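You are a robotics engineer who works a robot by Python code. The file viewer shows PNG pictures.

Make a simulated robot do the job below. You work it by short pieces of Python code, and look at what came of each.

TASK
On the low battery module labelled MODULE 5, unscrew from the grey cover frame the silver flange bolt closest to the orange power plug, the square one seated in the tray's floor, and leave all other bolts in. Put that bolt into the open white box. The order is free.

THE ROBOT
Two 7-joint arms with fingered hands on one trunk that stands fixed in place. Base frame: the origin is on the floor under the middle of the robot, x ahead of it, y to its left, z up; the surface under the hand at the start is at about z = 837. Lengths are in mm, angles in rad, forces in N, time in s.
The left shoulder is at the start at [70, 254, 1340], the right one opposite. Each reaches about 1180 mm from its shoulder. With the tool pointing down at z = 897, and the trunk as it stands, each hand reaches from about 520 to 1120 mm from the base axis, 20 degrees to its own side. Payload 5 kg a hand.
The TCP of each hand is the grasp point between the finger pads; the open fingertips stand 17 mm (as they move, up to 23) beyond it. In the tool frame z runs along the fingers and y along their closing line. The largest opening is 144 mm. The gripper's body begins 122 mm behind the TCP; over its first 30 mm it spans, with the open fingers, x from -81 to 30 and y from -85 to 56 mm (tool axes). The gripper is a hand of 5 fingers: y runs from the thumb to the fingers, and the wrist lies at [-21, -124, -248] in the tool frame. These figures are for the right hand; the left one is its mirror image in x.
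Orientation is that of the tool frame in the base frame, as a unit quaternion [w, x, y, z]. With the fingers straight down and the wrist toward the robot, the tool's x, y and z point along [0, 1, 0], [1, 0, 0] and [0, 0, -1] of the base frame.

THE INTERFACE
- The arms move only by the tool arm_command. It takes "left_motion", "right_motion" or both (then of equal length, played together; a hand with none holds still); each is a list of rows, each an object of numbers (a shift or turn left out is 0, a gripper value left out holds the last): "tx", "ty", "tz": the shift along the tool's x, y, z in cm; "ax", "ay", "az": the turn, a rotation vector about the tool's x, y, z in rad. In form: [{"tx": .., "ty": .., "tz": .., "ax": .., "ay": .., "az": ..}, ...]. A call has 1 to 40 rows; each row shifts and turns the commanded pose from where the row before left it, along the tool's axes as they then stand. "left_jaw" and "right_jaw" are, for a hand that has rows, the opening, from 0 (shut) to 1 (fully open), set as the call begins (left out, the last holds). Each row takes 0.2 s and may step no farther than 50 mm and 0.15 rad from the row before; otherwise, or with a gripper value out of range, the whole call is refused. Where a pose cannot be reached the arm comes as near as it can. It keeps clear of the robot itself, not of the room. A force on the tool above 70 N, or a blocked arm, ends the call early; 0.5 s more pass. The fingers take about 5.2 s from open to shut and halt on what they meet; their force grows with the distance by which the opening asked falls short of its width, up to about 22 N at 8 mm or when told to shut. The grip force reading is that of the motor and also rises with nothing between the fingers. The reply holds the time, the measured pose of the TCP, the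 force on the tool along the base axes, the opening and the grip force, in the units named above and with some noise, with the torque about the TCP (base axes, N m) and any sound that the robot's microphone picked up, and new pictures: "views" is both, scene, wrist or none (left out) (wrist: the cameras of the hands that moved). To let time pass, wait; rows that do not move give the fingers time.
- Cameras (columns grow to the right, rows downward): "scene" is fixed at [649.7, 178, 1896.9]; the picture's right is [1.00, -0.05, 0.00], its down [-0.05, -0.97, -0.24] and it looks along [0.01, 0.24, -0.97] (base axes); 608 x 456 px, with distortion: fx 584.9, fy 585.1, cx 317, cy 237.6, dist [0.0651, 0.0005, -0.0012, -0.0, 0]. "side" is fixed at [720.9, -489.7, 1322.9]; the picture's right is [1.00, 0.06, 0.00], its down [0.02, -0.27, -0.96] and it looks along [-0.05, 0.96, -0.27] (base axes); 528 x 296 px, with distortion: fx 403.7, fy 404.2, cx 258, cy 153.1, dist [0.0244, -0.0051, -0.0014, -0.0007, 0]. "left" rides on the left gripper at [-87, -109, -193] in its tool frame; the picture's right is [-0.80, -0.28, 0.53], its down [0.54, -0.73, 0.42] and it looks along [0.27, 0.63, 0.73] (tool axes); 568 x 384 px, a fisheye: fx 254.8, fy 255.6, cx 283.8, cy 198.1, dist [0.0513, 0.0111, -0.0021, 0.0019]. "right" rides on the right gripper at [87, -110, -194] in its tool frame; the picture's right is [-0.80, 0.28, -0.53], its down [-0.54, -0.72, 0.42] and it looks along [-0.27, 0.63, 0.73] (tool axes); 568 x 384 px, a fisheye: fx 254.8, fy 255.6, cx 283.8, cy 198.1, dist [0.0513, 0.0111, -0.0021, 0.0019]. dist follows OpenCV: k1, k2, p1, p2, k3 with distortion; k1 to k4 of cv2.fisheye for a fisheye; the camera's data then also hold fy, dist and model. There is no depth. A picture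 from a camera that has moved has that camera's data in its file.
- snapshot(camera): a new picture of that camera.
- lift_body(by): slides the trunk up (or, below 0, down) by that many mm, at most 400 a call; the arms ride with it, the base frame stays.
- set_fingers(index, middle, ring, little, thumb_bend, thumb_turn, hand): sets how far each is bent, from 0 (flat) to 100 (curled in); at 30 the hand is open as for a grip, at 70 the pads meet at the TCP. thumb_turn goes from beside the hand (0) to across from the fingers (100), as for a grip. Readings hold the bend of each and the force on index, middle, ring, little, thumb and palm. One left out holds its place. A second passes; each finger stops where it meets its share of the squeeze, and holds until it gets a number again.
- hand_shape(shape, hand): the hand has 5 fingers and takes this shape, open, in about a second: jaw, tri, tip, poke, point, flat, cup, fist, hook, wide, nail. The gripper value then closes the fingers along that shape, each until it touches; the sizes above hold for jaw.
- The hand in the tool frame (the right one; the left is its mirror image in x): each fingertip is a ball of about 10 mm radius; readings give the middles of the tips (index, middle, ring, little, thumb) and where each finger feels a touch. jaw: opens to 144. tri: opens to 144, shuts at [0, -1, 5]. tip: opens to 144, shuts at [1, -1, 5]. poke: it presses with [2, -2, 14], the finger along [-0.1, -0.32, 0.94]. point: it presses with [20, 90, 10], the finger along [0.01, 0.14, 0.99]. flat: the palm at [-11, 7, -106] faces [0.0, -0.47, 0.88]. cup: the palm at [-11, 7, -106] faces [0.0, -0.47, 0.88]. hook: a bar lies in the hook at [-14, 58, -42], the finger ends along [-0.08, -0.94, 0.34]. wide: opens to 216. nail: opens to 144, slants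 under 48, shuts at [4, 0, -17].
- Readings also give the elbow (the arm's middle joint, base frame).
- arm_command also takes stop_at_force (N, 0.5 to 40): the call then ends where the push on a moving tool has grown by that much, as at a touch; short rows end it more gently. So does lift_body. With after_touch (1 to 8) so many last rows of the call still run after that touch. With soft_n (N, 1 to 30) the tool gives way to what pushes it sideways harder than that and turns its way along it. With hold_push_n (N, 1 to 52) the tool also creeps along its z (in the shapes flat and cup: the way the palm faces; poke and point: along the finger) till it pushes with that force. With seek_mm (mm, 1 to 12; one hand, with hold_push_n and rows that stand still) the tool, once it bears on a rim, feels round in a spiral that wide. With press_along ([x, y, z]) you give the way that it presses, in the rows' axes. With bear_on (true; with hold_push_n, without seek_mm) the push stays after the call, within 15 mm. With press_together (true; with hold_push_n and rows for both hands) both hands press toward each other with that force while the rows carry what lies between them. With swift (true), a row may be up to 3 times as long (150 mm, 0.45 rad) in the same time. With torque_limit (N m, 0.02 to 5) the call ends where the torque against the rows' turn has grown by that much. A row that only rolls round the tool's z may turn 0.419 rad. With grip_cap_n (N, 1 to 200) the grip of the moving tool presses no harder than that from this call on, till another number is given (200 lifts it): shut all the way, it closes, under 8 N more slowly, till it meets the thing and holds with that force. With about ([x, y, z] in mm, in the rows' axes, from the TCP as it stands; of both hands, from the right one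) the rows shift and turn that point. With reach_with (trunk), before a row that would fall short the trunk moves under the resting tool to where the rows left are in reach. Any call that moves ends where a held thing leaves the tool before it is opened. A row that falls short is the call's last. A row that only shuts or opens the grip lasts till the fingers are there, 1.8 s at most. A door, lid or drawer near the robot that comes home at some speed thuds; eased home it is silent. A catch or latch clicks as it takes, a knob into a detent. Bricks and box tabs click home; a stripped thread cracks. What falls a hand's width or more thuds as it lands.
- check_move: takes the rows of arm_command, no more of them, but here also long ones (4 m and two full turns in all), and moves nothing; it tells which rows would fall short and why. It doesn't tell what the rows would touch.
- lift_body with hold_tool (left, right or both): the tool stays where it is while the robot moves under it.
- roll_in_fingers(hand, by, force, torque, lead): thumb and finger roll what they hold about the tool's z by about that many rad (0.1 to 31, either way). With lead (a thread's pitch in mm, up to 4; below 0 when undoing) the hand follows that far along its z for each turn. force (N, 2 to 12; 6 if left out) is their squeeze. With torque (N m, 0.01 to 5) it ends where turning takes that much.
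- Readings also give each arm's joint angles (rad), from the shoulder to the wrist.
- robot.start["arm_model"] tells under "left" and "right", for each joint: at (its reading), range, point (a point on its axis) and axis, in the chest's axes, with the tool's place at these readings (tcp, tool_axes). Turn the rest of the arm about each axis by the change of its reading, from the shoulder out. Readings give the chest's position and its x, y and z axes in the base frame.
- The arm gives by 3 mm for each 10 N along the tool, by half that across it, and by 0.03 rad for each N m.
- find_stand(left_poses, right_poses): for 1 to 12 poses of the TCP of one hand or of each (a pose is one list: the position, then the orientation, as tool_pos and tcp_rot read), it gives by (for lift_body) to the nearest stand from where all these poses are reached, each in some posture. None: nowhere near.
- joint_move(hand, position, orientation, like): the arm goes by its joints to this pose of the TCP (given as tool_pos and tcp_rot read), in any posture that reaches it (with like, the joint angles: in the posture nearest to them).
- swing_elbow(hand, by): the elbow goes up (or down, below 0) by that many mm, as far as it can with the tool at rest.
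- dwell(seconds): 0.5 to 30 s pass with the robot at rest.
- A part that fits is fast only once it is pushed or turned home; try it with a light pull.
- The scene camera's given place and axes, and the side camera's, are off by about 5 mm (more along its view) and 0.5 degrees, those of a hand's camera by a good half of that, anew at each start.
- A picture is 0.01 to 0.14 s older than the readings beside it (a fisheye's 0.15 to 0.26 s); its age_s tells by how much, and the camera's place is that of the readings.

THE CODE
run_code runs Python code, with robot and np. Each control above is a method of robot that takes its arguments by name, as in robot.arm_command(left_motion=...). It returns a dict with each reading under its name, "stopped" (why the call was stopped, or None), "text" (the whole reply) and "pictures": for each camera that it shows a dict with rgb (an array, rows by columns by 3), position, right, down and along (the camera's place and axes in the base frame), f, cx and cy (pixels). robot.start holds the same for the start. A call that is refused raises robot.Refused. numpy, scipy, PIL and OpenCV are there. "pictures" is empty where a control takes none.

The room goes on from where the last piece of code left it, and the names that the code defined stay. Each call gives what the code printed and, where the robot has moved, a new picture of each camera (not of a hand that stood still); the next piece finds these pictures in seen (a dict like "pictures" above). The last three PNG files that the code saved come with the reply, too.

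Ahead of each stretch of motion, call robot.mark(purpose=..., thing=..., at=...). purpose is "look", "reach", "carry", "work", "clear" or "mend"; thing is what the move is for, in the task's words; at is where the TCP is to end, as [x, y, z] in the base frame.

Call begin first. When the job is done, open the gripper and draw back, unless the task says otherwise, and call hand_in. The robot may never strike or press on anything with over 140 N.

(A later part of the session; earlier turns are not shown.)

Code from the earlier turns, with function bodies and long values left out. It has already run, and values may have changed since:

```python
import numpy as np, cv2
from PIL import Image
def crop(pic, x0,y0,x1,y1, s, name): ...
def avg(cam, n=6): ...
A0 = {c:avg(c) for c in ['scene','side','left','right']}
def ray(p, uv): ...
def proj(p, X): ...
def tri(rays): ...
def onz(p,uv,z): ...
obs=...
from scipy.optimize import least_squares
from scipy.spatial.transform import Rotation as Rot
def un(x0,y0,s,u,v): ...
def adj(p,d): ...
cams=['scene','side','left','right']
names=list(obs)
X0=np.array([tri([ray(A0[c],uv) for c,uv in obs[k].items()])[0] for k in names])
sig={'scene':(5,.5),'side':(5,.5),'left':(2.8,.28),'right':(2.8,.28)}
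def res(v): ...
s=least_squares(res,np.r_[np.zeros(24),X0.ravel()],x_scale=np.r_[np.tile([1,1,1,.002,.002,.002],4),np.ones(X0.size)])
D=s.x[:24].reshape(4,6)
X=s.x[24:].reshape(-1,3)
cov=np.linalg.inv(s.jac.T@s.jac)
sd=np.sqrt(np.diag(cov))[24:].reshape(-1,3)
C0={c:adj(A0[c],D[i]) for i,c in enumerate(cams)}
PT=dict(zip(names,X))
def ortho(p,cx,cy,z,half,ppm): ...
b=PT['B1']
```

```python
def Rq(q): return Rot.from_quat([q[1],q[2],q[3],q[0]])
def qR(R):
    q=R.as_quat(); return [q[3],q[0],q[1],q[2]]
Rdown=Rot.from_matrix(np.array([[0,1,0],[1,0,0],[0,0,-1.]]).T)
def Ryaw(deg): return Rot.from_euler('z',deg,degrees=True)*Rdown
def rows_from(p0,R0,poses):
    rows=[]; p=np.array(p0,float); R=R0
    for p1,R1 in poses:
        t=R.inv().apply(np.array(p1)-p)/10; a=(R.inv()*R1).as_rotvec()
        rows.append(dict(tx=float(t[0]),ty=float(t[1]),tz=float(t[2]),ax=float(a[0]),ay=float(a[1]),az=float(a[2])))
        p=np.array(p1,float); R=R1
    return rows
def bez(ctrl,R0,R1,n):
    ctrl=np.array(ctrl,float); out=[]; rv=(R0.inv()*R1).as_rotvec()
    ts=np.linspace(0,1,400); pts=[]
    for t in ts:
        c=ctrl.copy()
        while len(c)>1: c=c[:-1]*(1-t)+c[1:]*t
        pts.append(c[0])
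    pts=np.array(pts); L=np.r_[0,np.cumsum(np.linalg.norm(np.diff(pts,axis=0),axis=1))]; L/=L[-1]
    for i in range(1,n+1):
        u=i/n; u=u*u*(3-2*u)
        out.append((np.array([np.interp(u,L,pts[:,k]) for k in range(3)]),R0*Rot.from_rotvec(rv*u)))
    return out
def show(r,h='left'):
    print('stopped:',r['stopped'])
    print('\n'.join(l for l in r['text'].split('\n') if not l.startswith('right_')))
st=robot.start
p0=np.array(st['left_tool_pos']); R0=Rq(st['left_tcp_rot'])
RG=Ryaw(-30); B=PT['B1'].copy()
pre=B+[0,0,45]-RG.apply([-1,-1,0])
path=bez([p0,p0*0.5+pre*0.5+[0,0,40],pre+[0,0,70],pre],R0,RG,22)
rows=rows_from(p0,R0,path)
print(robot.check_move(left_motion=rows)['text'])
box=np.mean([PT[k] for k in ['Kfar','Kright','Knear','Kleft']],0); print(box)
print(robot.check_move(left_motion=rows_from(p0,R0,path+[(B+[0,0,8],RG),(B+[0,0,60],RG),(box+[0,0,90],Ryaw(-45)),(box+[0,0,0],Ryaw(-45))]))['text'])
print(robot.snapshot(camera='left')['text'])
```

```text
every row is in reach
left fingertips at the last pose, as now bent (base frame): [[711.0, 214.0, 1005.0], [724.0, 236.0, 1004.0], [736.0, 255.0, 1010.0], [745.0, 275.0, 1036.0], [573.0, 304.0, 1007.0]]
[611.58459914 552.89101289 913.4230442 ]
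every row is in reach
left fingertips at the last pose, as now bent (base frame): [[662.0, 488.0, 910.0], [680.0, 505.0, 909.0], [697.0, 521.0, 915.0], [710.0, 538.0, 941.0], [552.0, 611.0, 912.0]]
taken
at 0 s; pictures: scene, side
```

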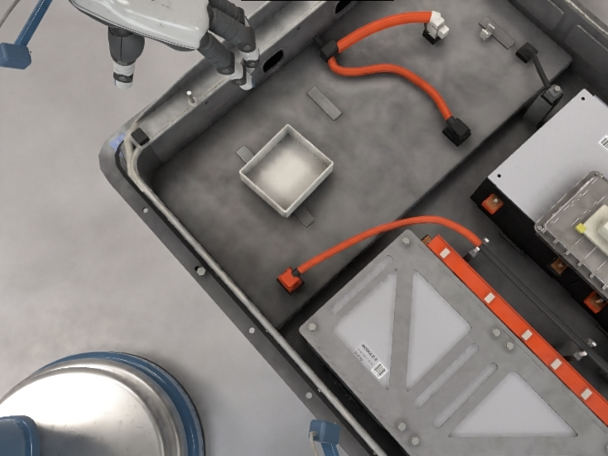

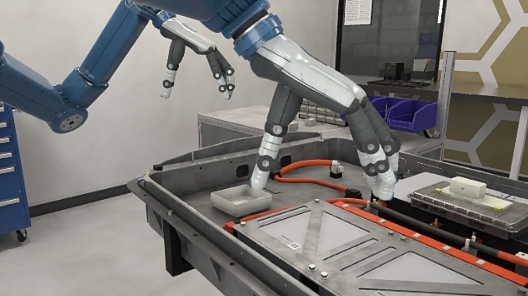

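```python
robot.mark(purpose='reach',thing='silver flange bolt closest to the orange power plug',at=[float(v) for v in pre])
r=robot.hand_shape(shape='tip',hand='left'); show(r)
r=robot.arm_command(left_motion=rows,left_jaw=18/144); show(r)
cmd_p,cmd_R=path[-1]; print(cmd_p,qR(cmd_R))
r1=r
A1={c:avg(c,4) for c in ['scene','side','left','right']}
u=proj(A1['left'],B).round().astype(int); print(u)
crop(A1['left'],u[0]-70,u[1]-70,u[0]+50,u[1]+40,9,'a.png')
crop(A1['side'],205,160,295,240,12,'b.png')
crop(A1['right'],0,220,90,320,10,'c.png')
```

```text
stopped: None
time_s: 0.9
left_tool_pos: [494.0, 588.3, 1181.3]
left_tcp_rot: [0.0, 0.706, 0.708, -0.001]
left_ft_force: [-0.1, -0.2, 0.1]
left_wrist_torque: [0.01, 0.01, -0.03]
left_opening: 139.9
left_finger_force: 0.0
left_shape: tip
left_bend: [32.0, 90.0, 94.0, 92.0, 31.0, 97.0]
left_finger forces: [0.1, 0.1, 0.0, 0.0, 0.0, 0.0]
left_fingertips: [[-0.6, 75.8, 6.0], [12.6, -5.7, -61.0], [35.6, -10.1, -76.1], [51.4, -12.2, -78.7], [-0.2, -83.2, 3.3]]
left_joint angles: [-0.124, 1.038, 0.803, 2.211, 1.241, -1.758, 0.229]
left_elbow: [68.1, 671.2, 1121.5]
trunk travel left (down, up): [-438.0, 502.0]
chest position: [6.0, 3.2, 1339.7]
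chest axes: [[1.0, 0.0, -0.0045], [0.0, 1.0, -0.0024], [0.0045, 0.0024, 1.0]]
stopped: None
time_s: 6.5
left_tool_pos: [645.5, 262.5, 1010.1]
left_tcp_rot: [-0.002, 0.865, 0.502, -0.001]
left_ft_force: [-0.2, 0.1, 1.2]
left_wrist_torque: [-0.04, -0.01, 0.02]
left_opening: 16.5
left_finger_force: 0.0
left_shape: tip
left_bend: [65.0, 93.0, 95.0, 96.0, 65.0, 100.0]
left_finger forces: [0.0, 0.0, 0.0, 0.1, 0.0, 0.1]
left_fingertips: [[-1.1, 17.9, 6.0], [14.0, -5.3, -66.0], [34.9, -9.4, -78.5], [52.7, -12.4, -87.7], [-0.2, -20.9, 3.3]]
left_joint angles: [0.51, 0.883, -0.436, 2.164, 0.962, -1.407, 0.265]
left_elbow: [250.2, 608.9, 1087.0]
left joints allow a turn about the tool's z of: [3.491, -1.047]
trunk travel left (down, up): [-438.0, 502.0]
chest position: [6.6, 1.6, 1340.0]
chest axes: [[1.0, 0.0, -0.0056], [0.0, 1.0, -0.0015], [0.0056, 0.0015, 1.0]]
[ 645.83213275  263.86792254 1009.2320778 ] [np.float64(5.421010862427522e-20), np.float64(0.8660254037844387), np.float64(0.5), np.float64(1.0842021724855044e-19)]
[310 266]
at 6 s; pictures: scene, left, side, a.png, b.png, c.png
```

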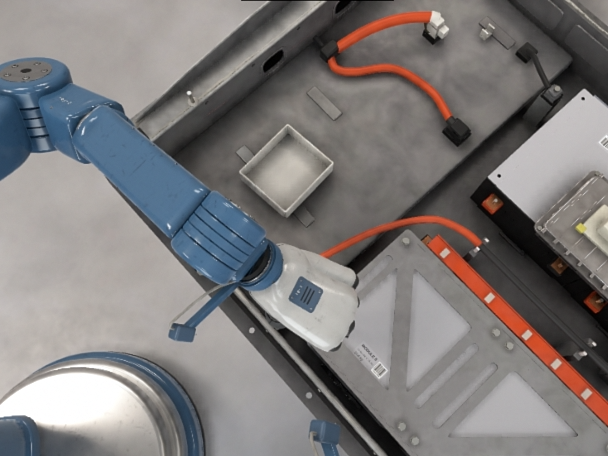

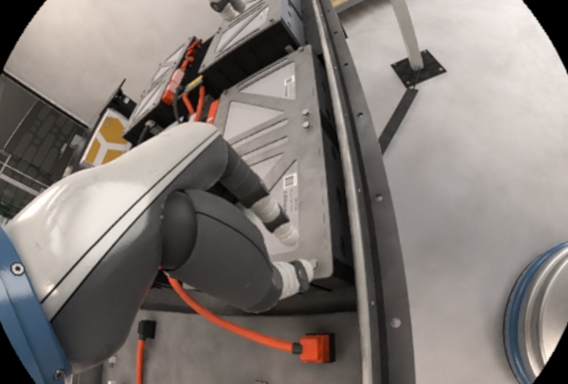

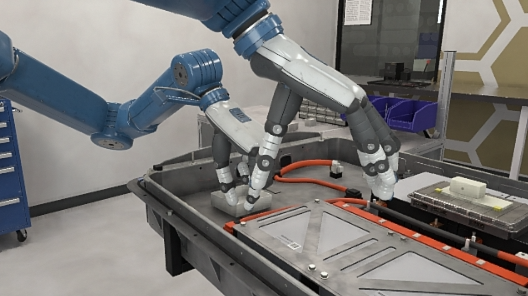

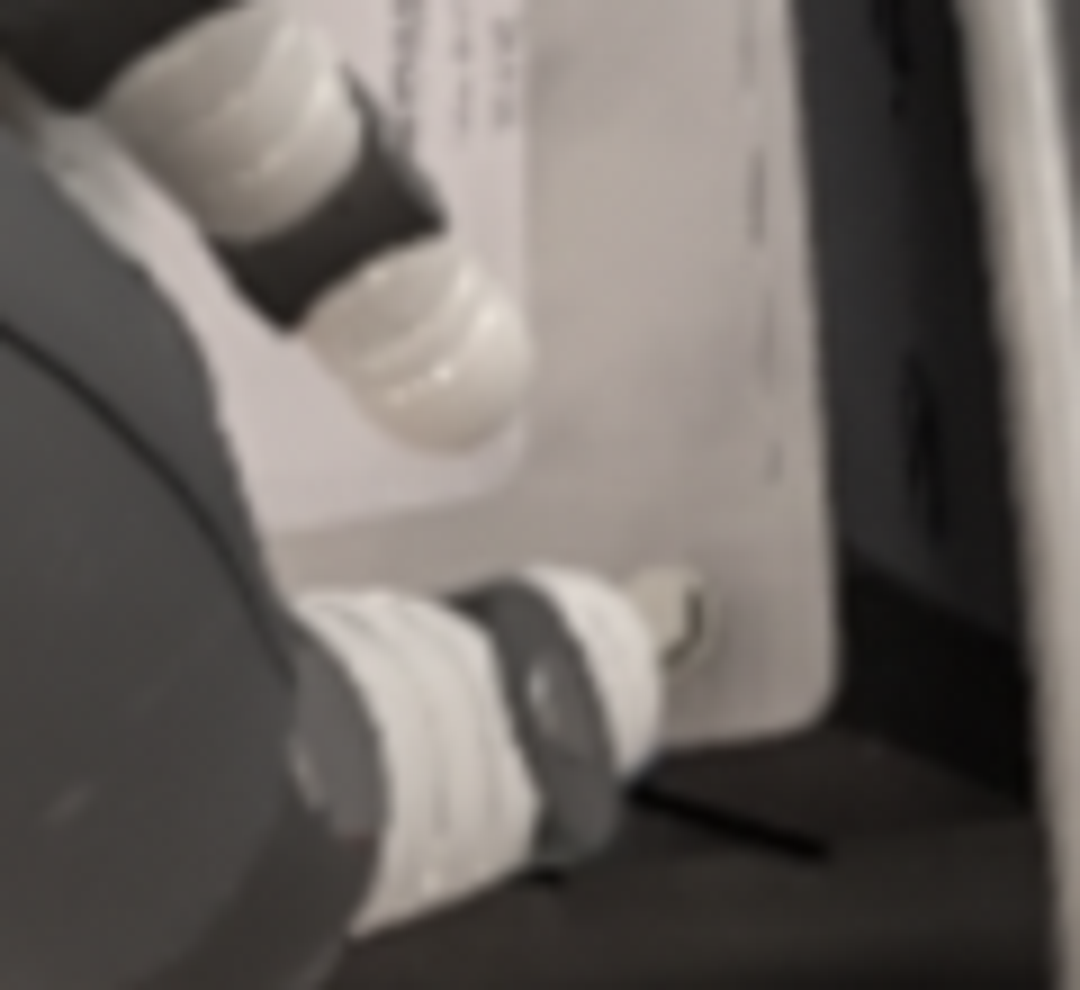

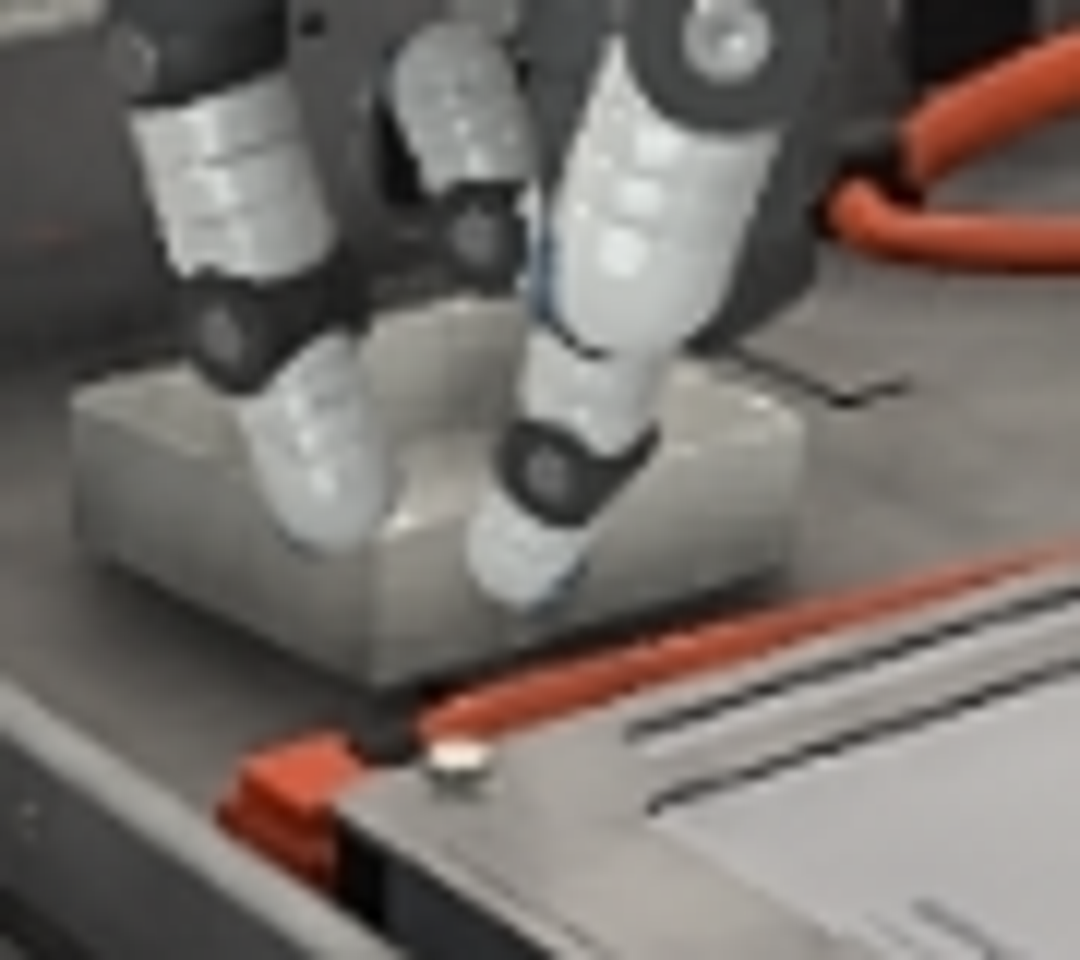

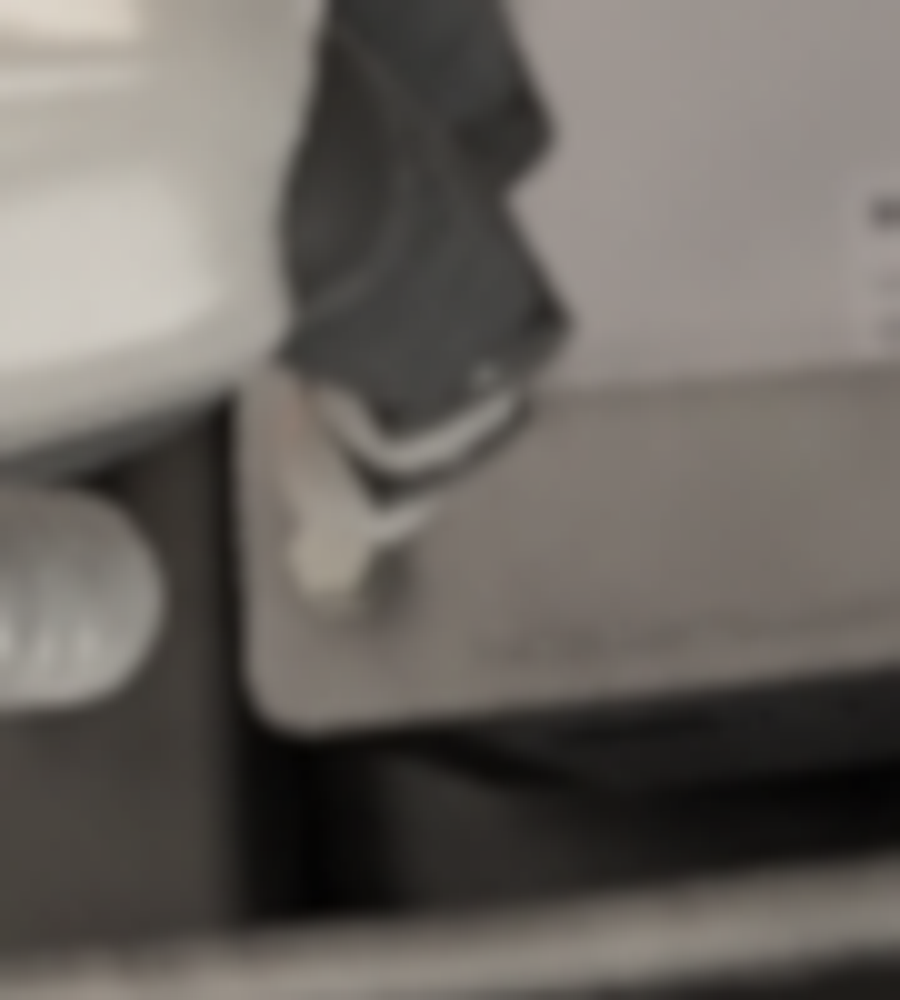

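```python
def tips(r,h='left'):
    return np.array(r[h+'_tool_pos'])+Rq(r[h+'_tcp_rot']).apply(np.array(r[h+'_fingertips']))
T1=tips(r1); print(T1)
for c in ['side','right','left']:
    print(c,A1[c]['position'],A1[c]['along'],A1[c]['right'])
print('side',proj(C0['side'],T1[[0,4]]), un(205,160,12,523,555),un(205,160,12,328,492))
print('left',proj(A1['left'],T1[[0,4]]), un(240,196,9,440,365),un(240,196,9,556,680))
crop(A1['left'],260,40,340,200,7,'a.png')
crop(A1['left'],265,215,340,295,14,'b.png')
crop(A1['right'],0,110,220,310,5,'c.png')
```

```text
[[ 660.47358418  252.67942142 1004.01986735]
 [ 648.09042104  277.12293363 1076.12688491]
 [ 654.94595385  297.27290994 1088.6508669 ]
 [ 661.20629773  314.19366848 1097.86911103]
 [ 627.24196178  272.7029807  1006.89325318]]
side [ 720.9 -489.7 1322.9] [-0.0544  0.9604 -0.2734] [0.9984 0.0566 0.    ]
right [ 663.   130.2 1323.9] [ 0.6249 -0.2684 -0.7331] [ 0.2854 -0.7955  0.5345]
left [ 509.6  239.6 1203.8] [ 0.6743 -0.0786 -0.7343] [-0.6446 -0.5478 -0.5334]
side [[250.02714388 206.45328619]
 [234.47903968 200.79093683]] (248.125, 205.79166666666666) (231.875, 200.54166666666666)
left [[285.99236795 239.57168344]
 [296.20910995 274.48030333]] (288.44444444444446, 236.11111111111111) (301.3333333333333, 271.1111111111111)
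at 6 s; pictures: a.png, b.png, c.png
```

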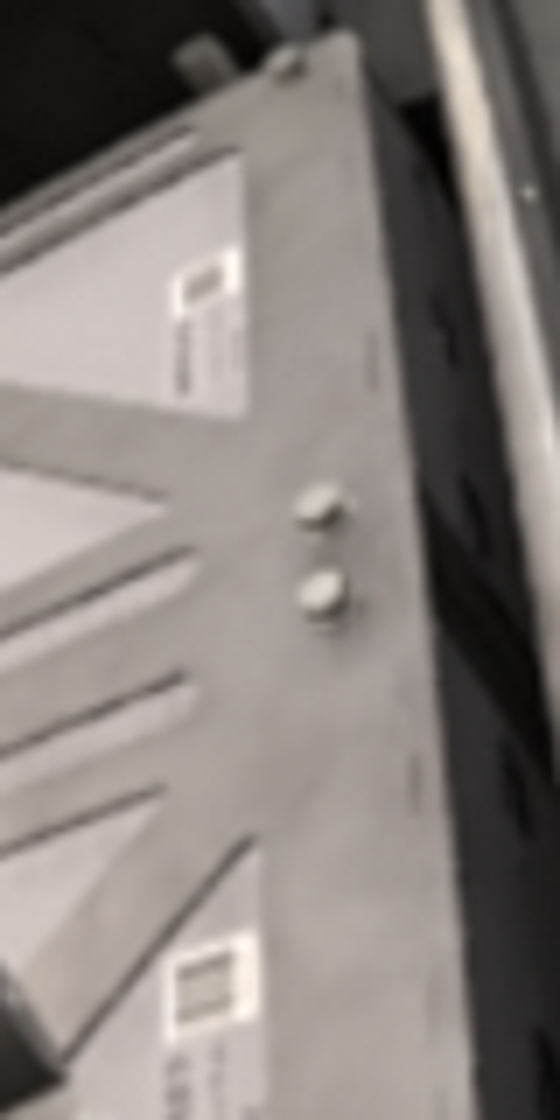

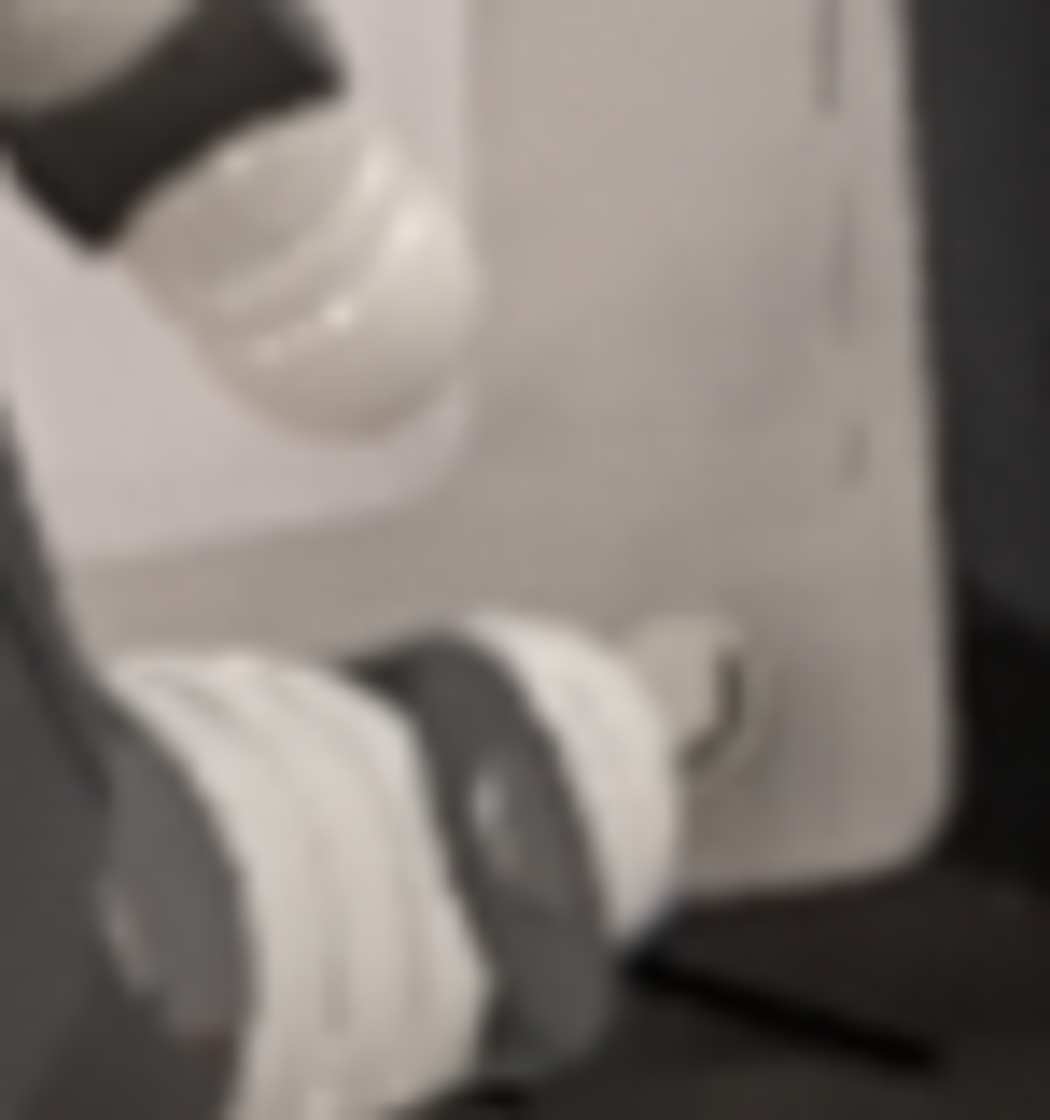

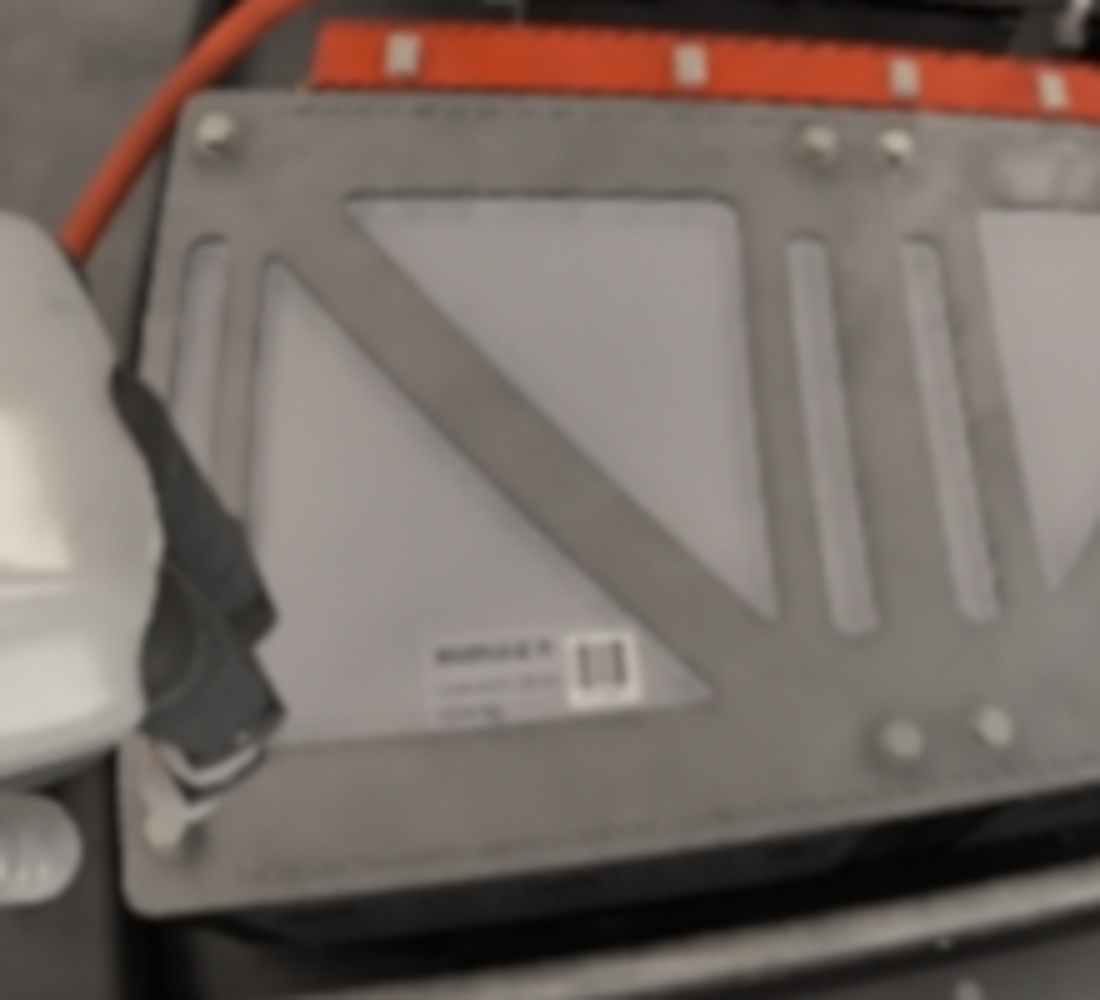

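```python
views={'scene':(A0['scene'],'scene'),'side':(A0['side'],'side'),'left':(A0['left'],'left'),'right':(A0['right'],'right'),'L1':(A1['left'],'left'),'R1':(A1['right'],'right')}
obs['B1']['L1']=un(265,215,14,657,683); obs['B3']['L1']=un(260,40,7,321,590); obs['B4']['L1']=un(260,40,7,316,502); obs['Bar']['L1']=un(260,40,7,210,987)
for k,uv in {'B2':(213,130),'B3':(900,738),'B4':(993,724),'B5':(818,140),'B6':(894,144),'Bar':(602,670),'W1':(402,55),'W2':(690,64),'W3':(904,77),'W4':(1053,90)}.items(): obs[k]['R1']=un(0,110,5,*uv)
known=[('L1',T1[0],un(265,215,14,345,303),0.8),('L1',T1[4],un(265,215,14,508,787),1.0),
       ('side',T1[0],un(205,160,12,523,555),0.5),('side',T1[4],un(205,160,12,328,490),0.5),
       ('R1',T1[4],un(0,220,10,69,597),1.0),('side',tips(r1,'right')[4],un(205,160,12,640,264),0.9)]
def camadj(p,d):
    M=np.stack([p['right'],p['down'],p['along']],1)
    return adj(p,np.r_[M@d[:3],M@d[3:]])
def bundle(useknown=True,verbose=True):
    vn=list(views); hv=[v for v in vn if views[v][1] in('left','right')]; names=list(obs)
    X0=np.array([tri([ray(views[c][0],uv) for c,uv in obs[k].items()])[0] for k in names])
    nc=24+6*len(hv)
    def camsof(v):
        D=v[:24].reshape(4,6); E=v[24:nc].reshape(-1,6)
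        return {n:camadj(views[n][0],D[cams.index(views[n][1])]+(E[hv.index(n)] if n in hv else 0)) for n in vn},D,E
    def res(v):
        C,D,E=camsof(v); X=v[nc:].reshape(-1,3); r=[]
        for i,c in enumerate(cams): r+=list(D[i,:3]/sig[c][0])+list(D[i,3:]/np.radians(sig[c][1]))
        for e in E: r+=list(e[:3]/0.4)+list(e[3:]/0.0015)
        for j,k in enumerate(names):
            for c,uv in obs[k].items(): r+=list((proj(C[c],X[j])-uv)/0.35)
        for g in ['B1 B2 B3 B4 B5 B6','Kfar Kright Knear Kleft','W1 W2 W3 W4 W5']:
            z=np.array([X[names.index(k),2] for k in g.split()]); r+=list((z-z.mean())/0.4)
        if useknown:
            for c,Xk,uv,sg in known: r+=list((proj(C[c],Xk)-uv)/sg)
        return np.array(r)
    s=least_squares(res,np.r_[np.zeros(nc),X0.ravel()],x_scale=np.r_[np.tile([1,1,1,.002,.002,.002],nc//6),np.ones(X0.size)])
    C,D,E=camsof(s.x); X=s.x[nc:].reshape(-1,3)
    sd=np.sqrt(np.diag(np.linalg.inv(s.jac.T@s.jac)))[nc:].reshape(-1,3)
    print('chi2',2*s.cost,len(s.fun)-len(s.x))
    for i,c in enumerate(cams): print(c,D[i,:3].round(1),np.degrees(D[i,3:]).round(2))
    for j,k in enumerate(names):
        if k in('B1','Bar','Knear'): print(k,X[j].round(1),sd[j].round(1))
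    for c,Xk,uv,sg in known: print(c,(proj(C[c],Xk)-uv).round(1))
    return C,dict(zip(names,X))
_=bundle(False)
C1,PT1=bundle(True)
```

```text
chi2 70.5763241908289 107
scene [-2.3  2.7 -4.2] [-0.09  0.07 -0.04]
side [-2.1  2.9  1.6] [ 0.28 -0.06 -0.29]
left [-0.6  3.4  3.7] [-0.25  0.03 -0.01]
right [ 3.5 -0.4 -2.2] [0.1  0.06 0.04]
B1 [644.4 264.1 962.1] [1.9 1.7 2.3]
Knear [607.2 472.4 911.2] [2.1 2.  2.7]
Bar [746.9 192.4 952.1] [2.1 1.8 2.4]
L1 [-2.4 -0.6]
L1 [-3.6  0.1]
side [ 1.9 -0.2]
side [ 2.6 -0.4]
R1 [-0.7 -3.3]
side [ 0.9 -0. ]
chi2 82.826709398979 119
scene [-2.2  1.9 -6.1] [-0.01  0.25 -0.02]
side [-0.5  2.5  1.5] [ 0.28  0.05 -0.36]
left [-3.1  3.3  4.8] [-0.19 -0.03  0.03]
right [ 3.8 -3.1 -1.8] [0.13 0.12 0.13]
B1 [647.5 265.6 962.1] [0.6 0.6 0.8]
Knear [610.6 474.7 910.7] [0.9 0.9 1.2]
Bar [750.1 193.7 952.1] [0.7 0.7 0.9]
L1 [ 0.5 -0.4]
L1 [-0.4  0.5]
side [0.2 0. ]
side [ 1.  -0.2]
R1 [-1.  -0.2]
side [-1.   0.3]
at 6 s; pictures: none, as the robot has not moved
```

```python
B=PT1['B1'].copy()
pin=np.array([-0.65,-1.0,0])
def cur(r): return np.array(r['left_tool_pos']),Rq(r['left_tcp_rot'])
pc,Rc=cur(r1)
g=B-RG.apply(pin); g[2]=979.0
robot.mark(purpose='reach',thing='silver flange bolt closest to the orange power plug',at=[float(g[0]),float(g[1]),971.0])
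path=bez([pc,g+[0,0,16],g],RG,RG,6)
r2=robot.arm_command(left_motion=rows_from(pc,RG,path),stop_at_force=4); show(r2); print(g)
A2={c:avg(c,4) for c in ['side','left','right']}
crop(A2['left'],260,215,340,295,14,'a.png')
crop(A2['side'],215,190,275,240,18,'b.png')
crop(A2['right'],0,240,70,310,14,'c.png')
print(tips(r2)[[0,4]])
```

```text
stopped: None
time_s: 8.3
left_tool_pos: [647.9, 265.0, 978.5]
left_tcp_rot: [-0.002, 0.865, 0.501, -0.001]
left_ft_force: [-0.2, 0.0, 0.7]
left_wrist_torque: [-0.01, -0.01, -0.01]
left_opening: 16.5
left_finger_force: 0.0
left_shape: tip
left_bend: [65.0, 93.0, 95.0, 96.0, 65.0, 100.0]
left_finger forces: [0.0, 0.0, 0.1, 0.0, 0.0, 0.1]
left_fingertips: [[-1.1, 17.9, 6.0], [14.0, -5.3, -66.0], [34.9, -9.4, -78.5], [52.7, -12.4, -87.7], [-0.2, -20.9, 3.3]]
left_joint angles: [0.461, 0.881, -0.447, 2.138, 0.929, -1.349, 0.243]
left_elbow: [235.5, 605.0, 1073.8]
left joints allow a turn about the tool's z of: [3.491, -2.269]
trunk travel left (down, up): [-438.0, 502.0]
chest position: [6.6, 1.6, 1340.0]
chest axes: [[1.0, 0.0, -0.0056], [0.0, 1.0, -0.0015], [0.0056, 0.0015, 1.0]]
[648.64843466 265.71133659 979.        ]
[[662.85654328 255.15351275 972.41982715]
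 [629.65963216 275.23455387 975.29330575]]
at 8 s; pictures: scene, left, side, a.png, b.png, c.png
```

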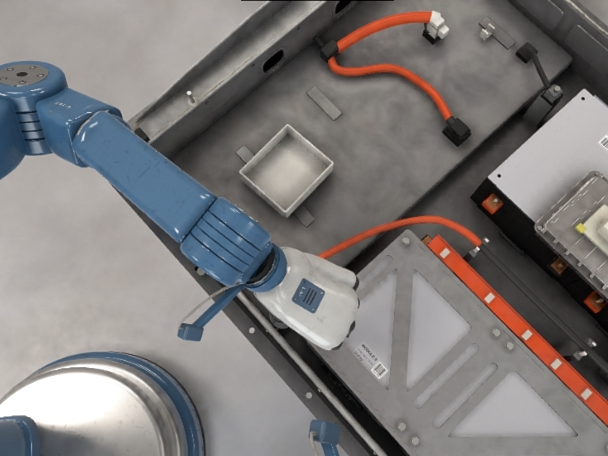

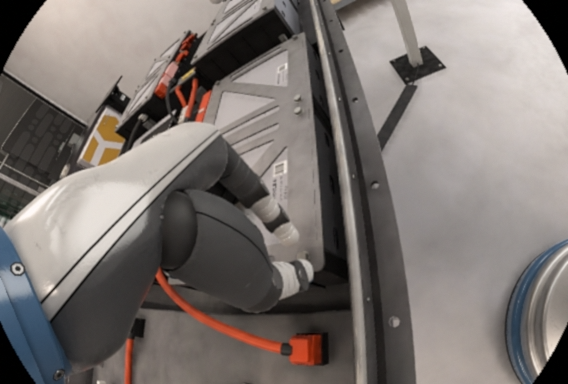

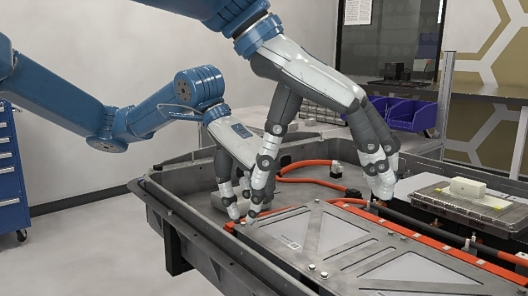

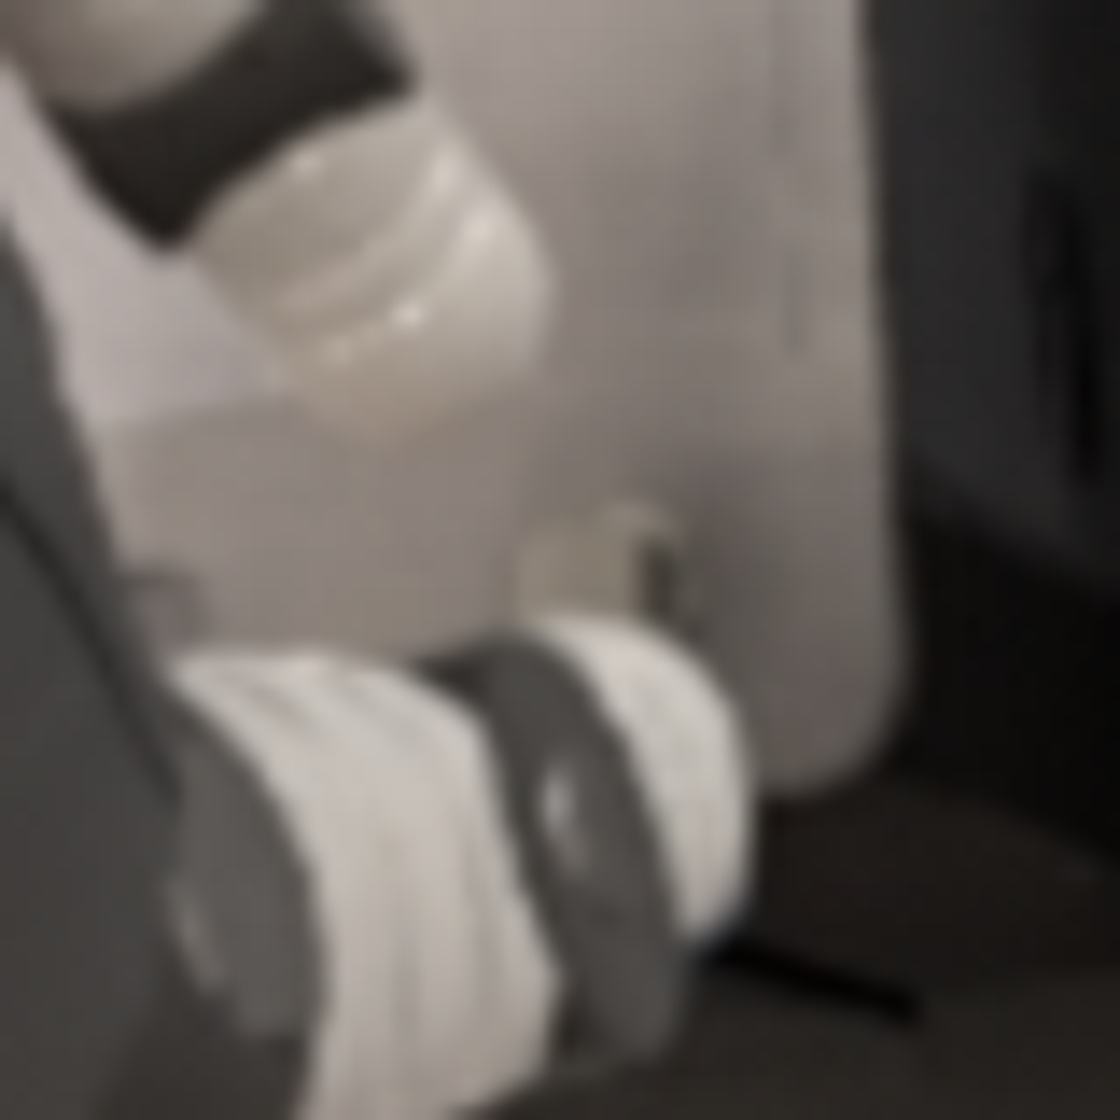

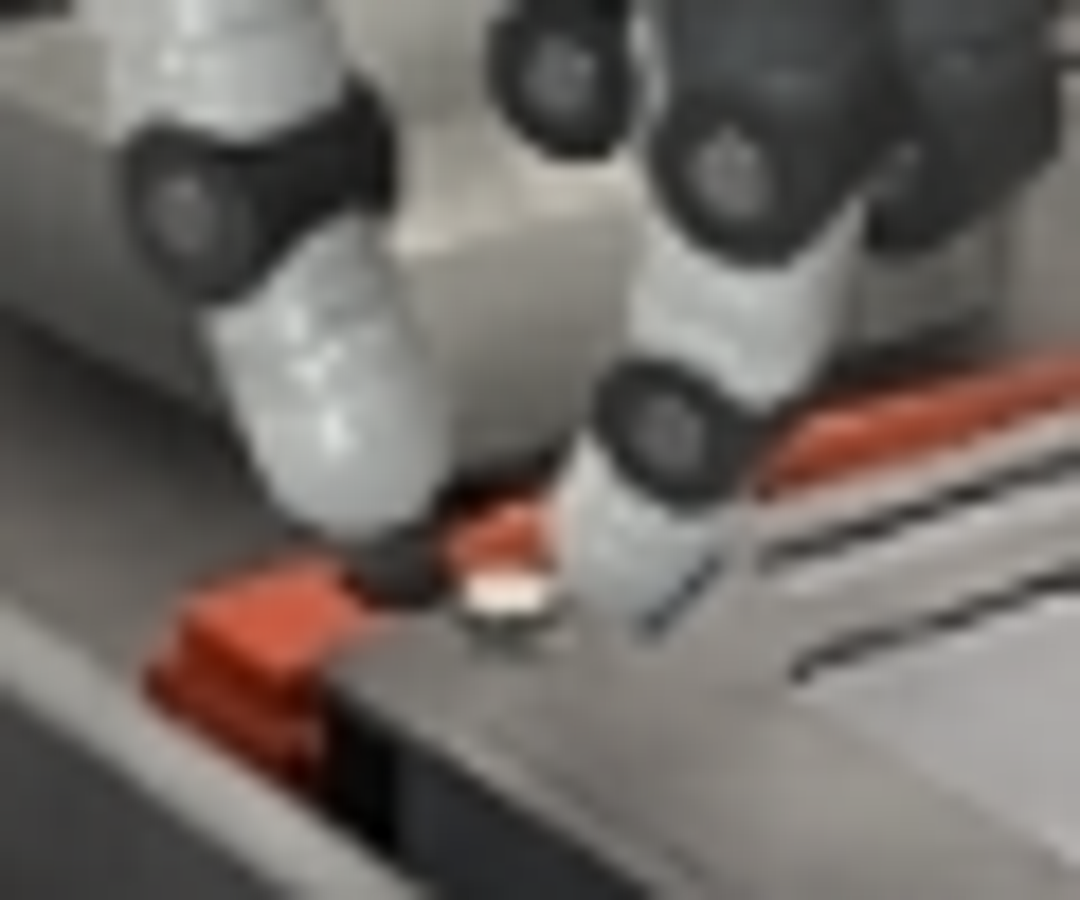

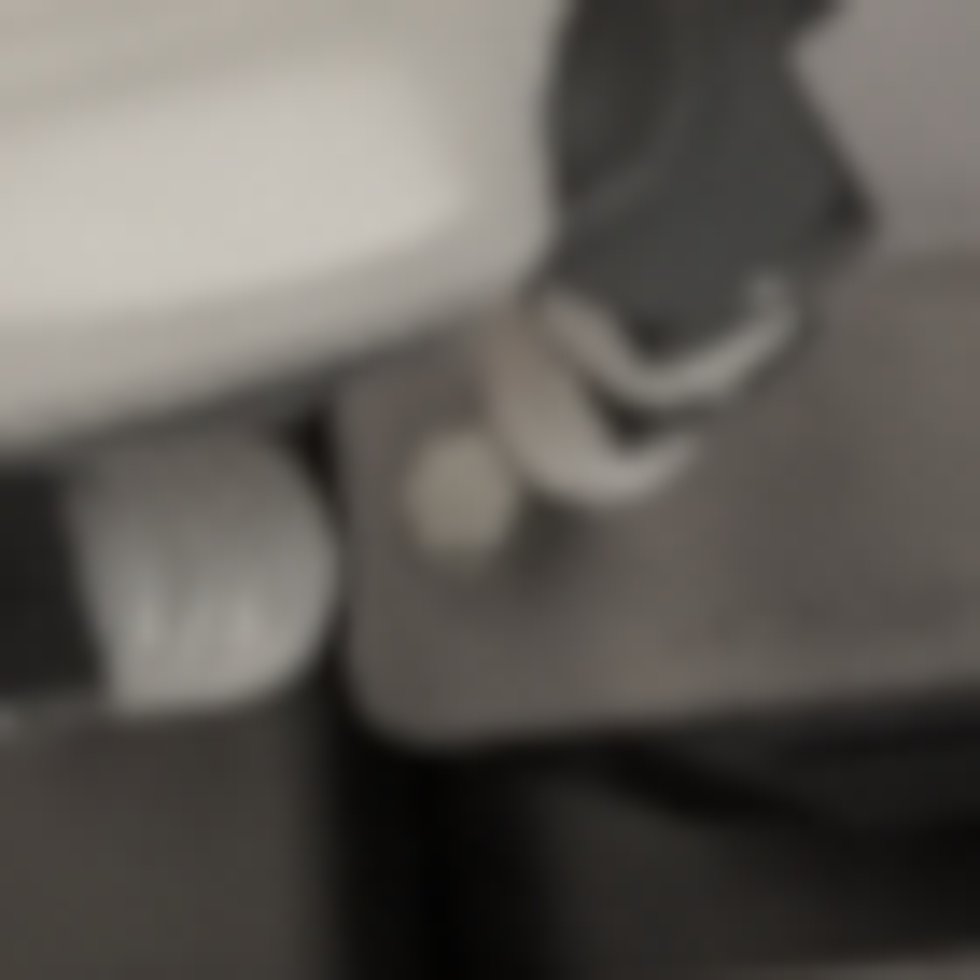

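```python
T2=tips(r2)
views['L2']=(A2['left'],'left'); views['R2']=(A2['right'],'right')
obs['B1']['L2']=un(260,215,14,578,594); obs['B1']['R2']=un(0,240,14,460,492)
known+=[('L2',T2[0],un(265,215,14,345,303),0.8),('L2',T2[4],un(265,215,14,508,787),1.0),
 ('side',T2[0],un(215,190,18,637,540),0.5),('side',T2[4],un(215,190,18,350,443),0.4),
 ('R2',T2[4],un(0,240,14,205,562),0.8),('R2',T2[0],un(0,240,14,598,372),0.8)]
C2,PT2=bundle(True)
pc,Rc=cur(r2); print('bolt in tool',Rc.inv().apply(PT2['B1']-pc))
```

```text
chi2 109.4639308478096 135
scene [-1.9  2.3 -4.8] [-0.    0.23  0.08]
side [-1.1  3.1  2.2] [ 0.29  0.11 -0.21]
left [-2.9  2.   5.3] [-0.22  0.    0.14]
right [ 3.3 -2.5 -1.1] [0.06 0.14 0.17]
B1 [647.2 265.7 961.3] [0.4 0.4 0.6]
Knear [610.8 474.5 910.6] [0.7 0.8 1. ]
Bar [749.7 193.5 951.6] [0.6 0.6 0.7]
L1 [ 0.1 -0.2]
L1 [-0.7  0.7]
side [ 0.3 -0.1]
side [ 1.  -0.3]
R1 [-1.2 -0.4]
side [-0.9 -0. ]
L2 [0.7 0. ]
L2 [-0.1  0.8]
side [-0.2  0.3]
side [ 0.4 -0.2]
R2 [0.5 0.2]
R2 [0.8 1.2]
bolt in tool [ 0.22719024 -0.91194452 17.17896988]
at 8 s; pictures: none, as the robot has not moved
```

```python
rows=[dict(tx=.04,tz=.2),dict(tx=.04,tz=.2),dict(tz=.15),dict(tz=.1)]+[dict(tz=.05)]*9
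r3=robot.arm_command(left_motion=rows,stop_at_force=1.5); show(r3)
def look(tag=None):
    A={c:avg(c,4) for c in ['side','left','right']}
    crop(A['left'],260,215,340,295,12,'a.png')
    crop(A['side'],215,190,275,240,16,'b.png')
    crop(A['right'],0,240,70,310,12,'c.png')
    return A
A3=look(); print(tips(r3)[[0,4]])
pc,Rc=cur(r3); print('bolt in tool',Rc.inv().apply(PT2['B1']-pc))
```

```text
stopped: stopped in row 9 (left hand): the force on the tool changed by as much as was asked; the commanded pose now lies on the row's line, as far along as the tool got
time_s: 10.6
left_tool_pos: [649.3, 266.5, 970.6]
left_tcp_rot: [-0.002, 0.865, 0.502, -0.001]
left_ft_force: [0.4, -0.1, 0.1]
left_wrist_torque: [0.01, 0.03, 0.02]
left_opening: 18.4
left_finger_force: 0.0
left_shape: tip
left_bend: [64.0, 93.0, 95.0, 96.0, 65.0, 100.0]
left_finger forces: [0.2, 0.1, 0.0, 0.0, 0.0, 0.0]
left_fingertips: [[-0.9, 19.2, 5.9], [14.0, -5.3, -66.0], [34.9, -9.4, -78.5], [52.7, -12.4, -87.7], [-0.2, -20.9, 3.3]]
left_touch: [[-4.7, 21.5, 18.2], -, -, -, -]
left_joint angles: [0.449, 0.881, -0.45, 2.131, 0.922, -1.332, 0.236]
left_elbow: [231.4, 605.4, 1073.4]
left joints allow a turn about the tool's z of: [3.491, -1.222]
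trunk travel left (down, up): [-437.0, 503.0]
chest position: [6.6, 1.6, 1340.0]
chest axes: [[1.0, 0.0, -0.0056], [0.0, 1.0, -0.0015], [0.0056, 0.0015, 1.0]]
stopped in row 9 (left hand): the force on the tool changed by as much as was asked; the commanded pose now lies on the row's line, as far along as the tool got
[[665.50190815 256.20789555 964.6141201 ]
 [631.04196178 276.7029807  967.39325318]]
bolt in tool [-1.76590988 -1.41824276  9.28059496]
at 11 s; pictures: scene, left, side, a.png, b.png, c.png
```

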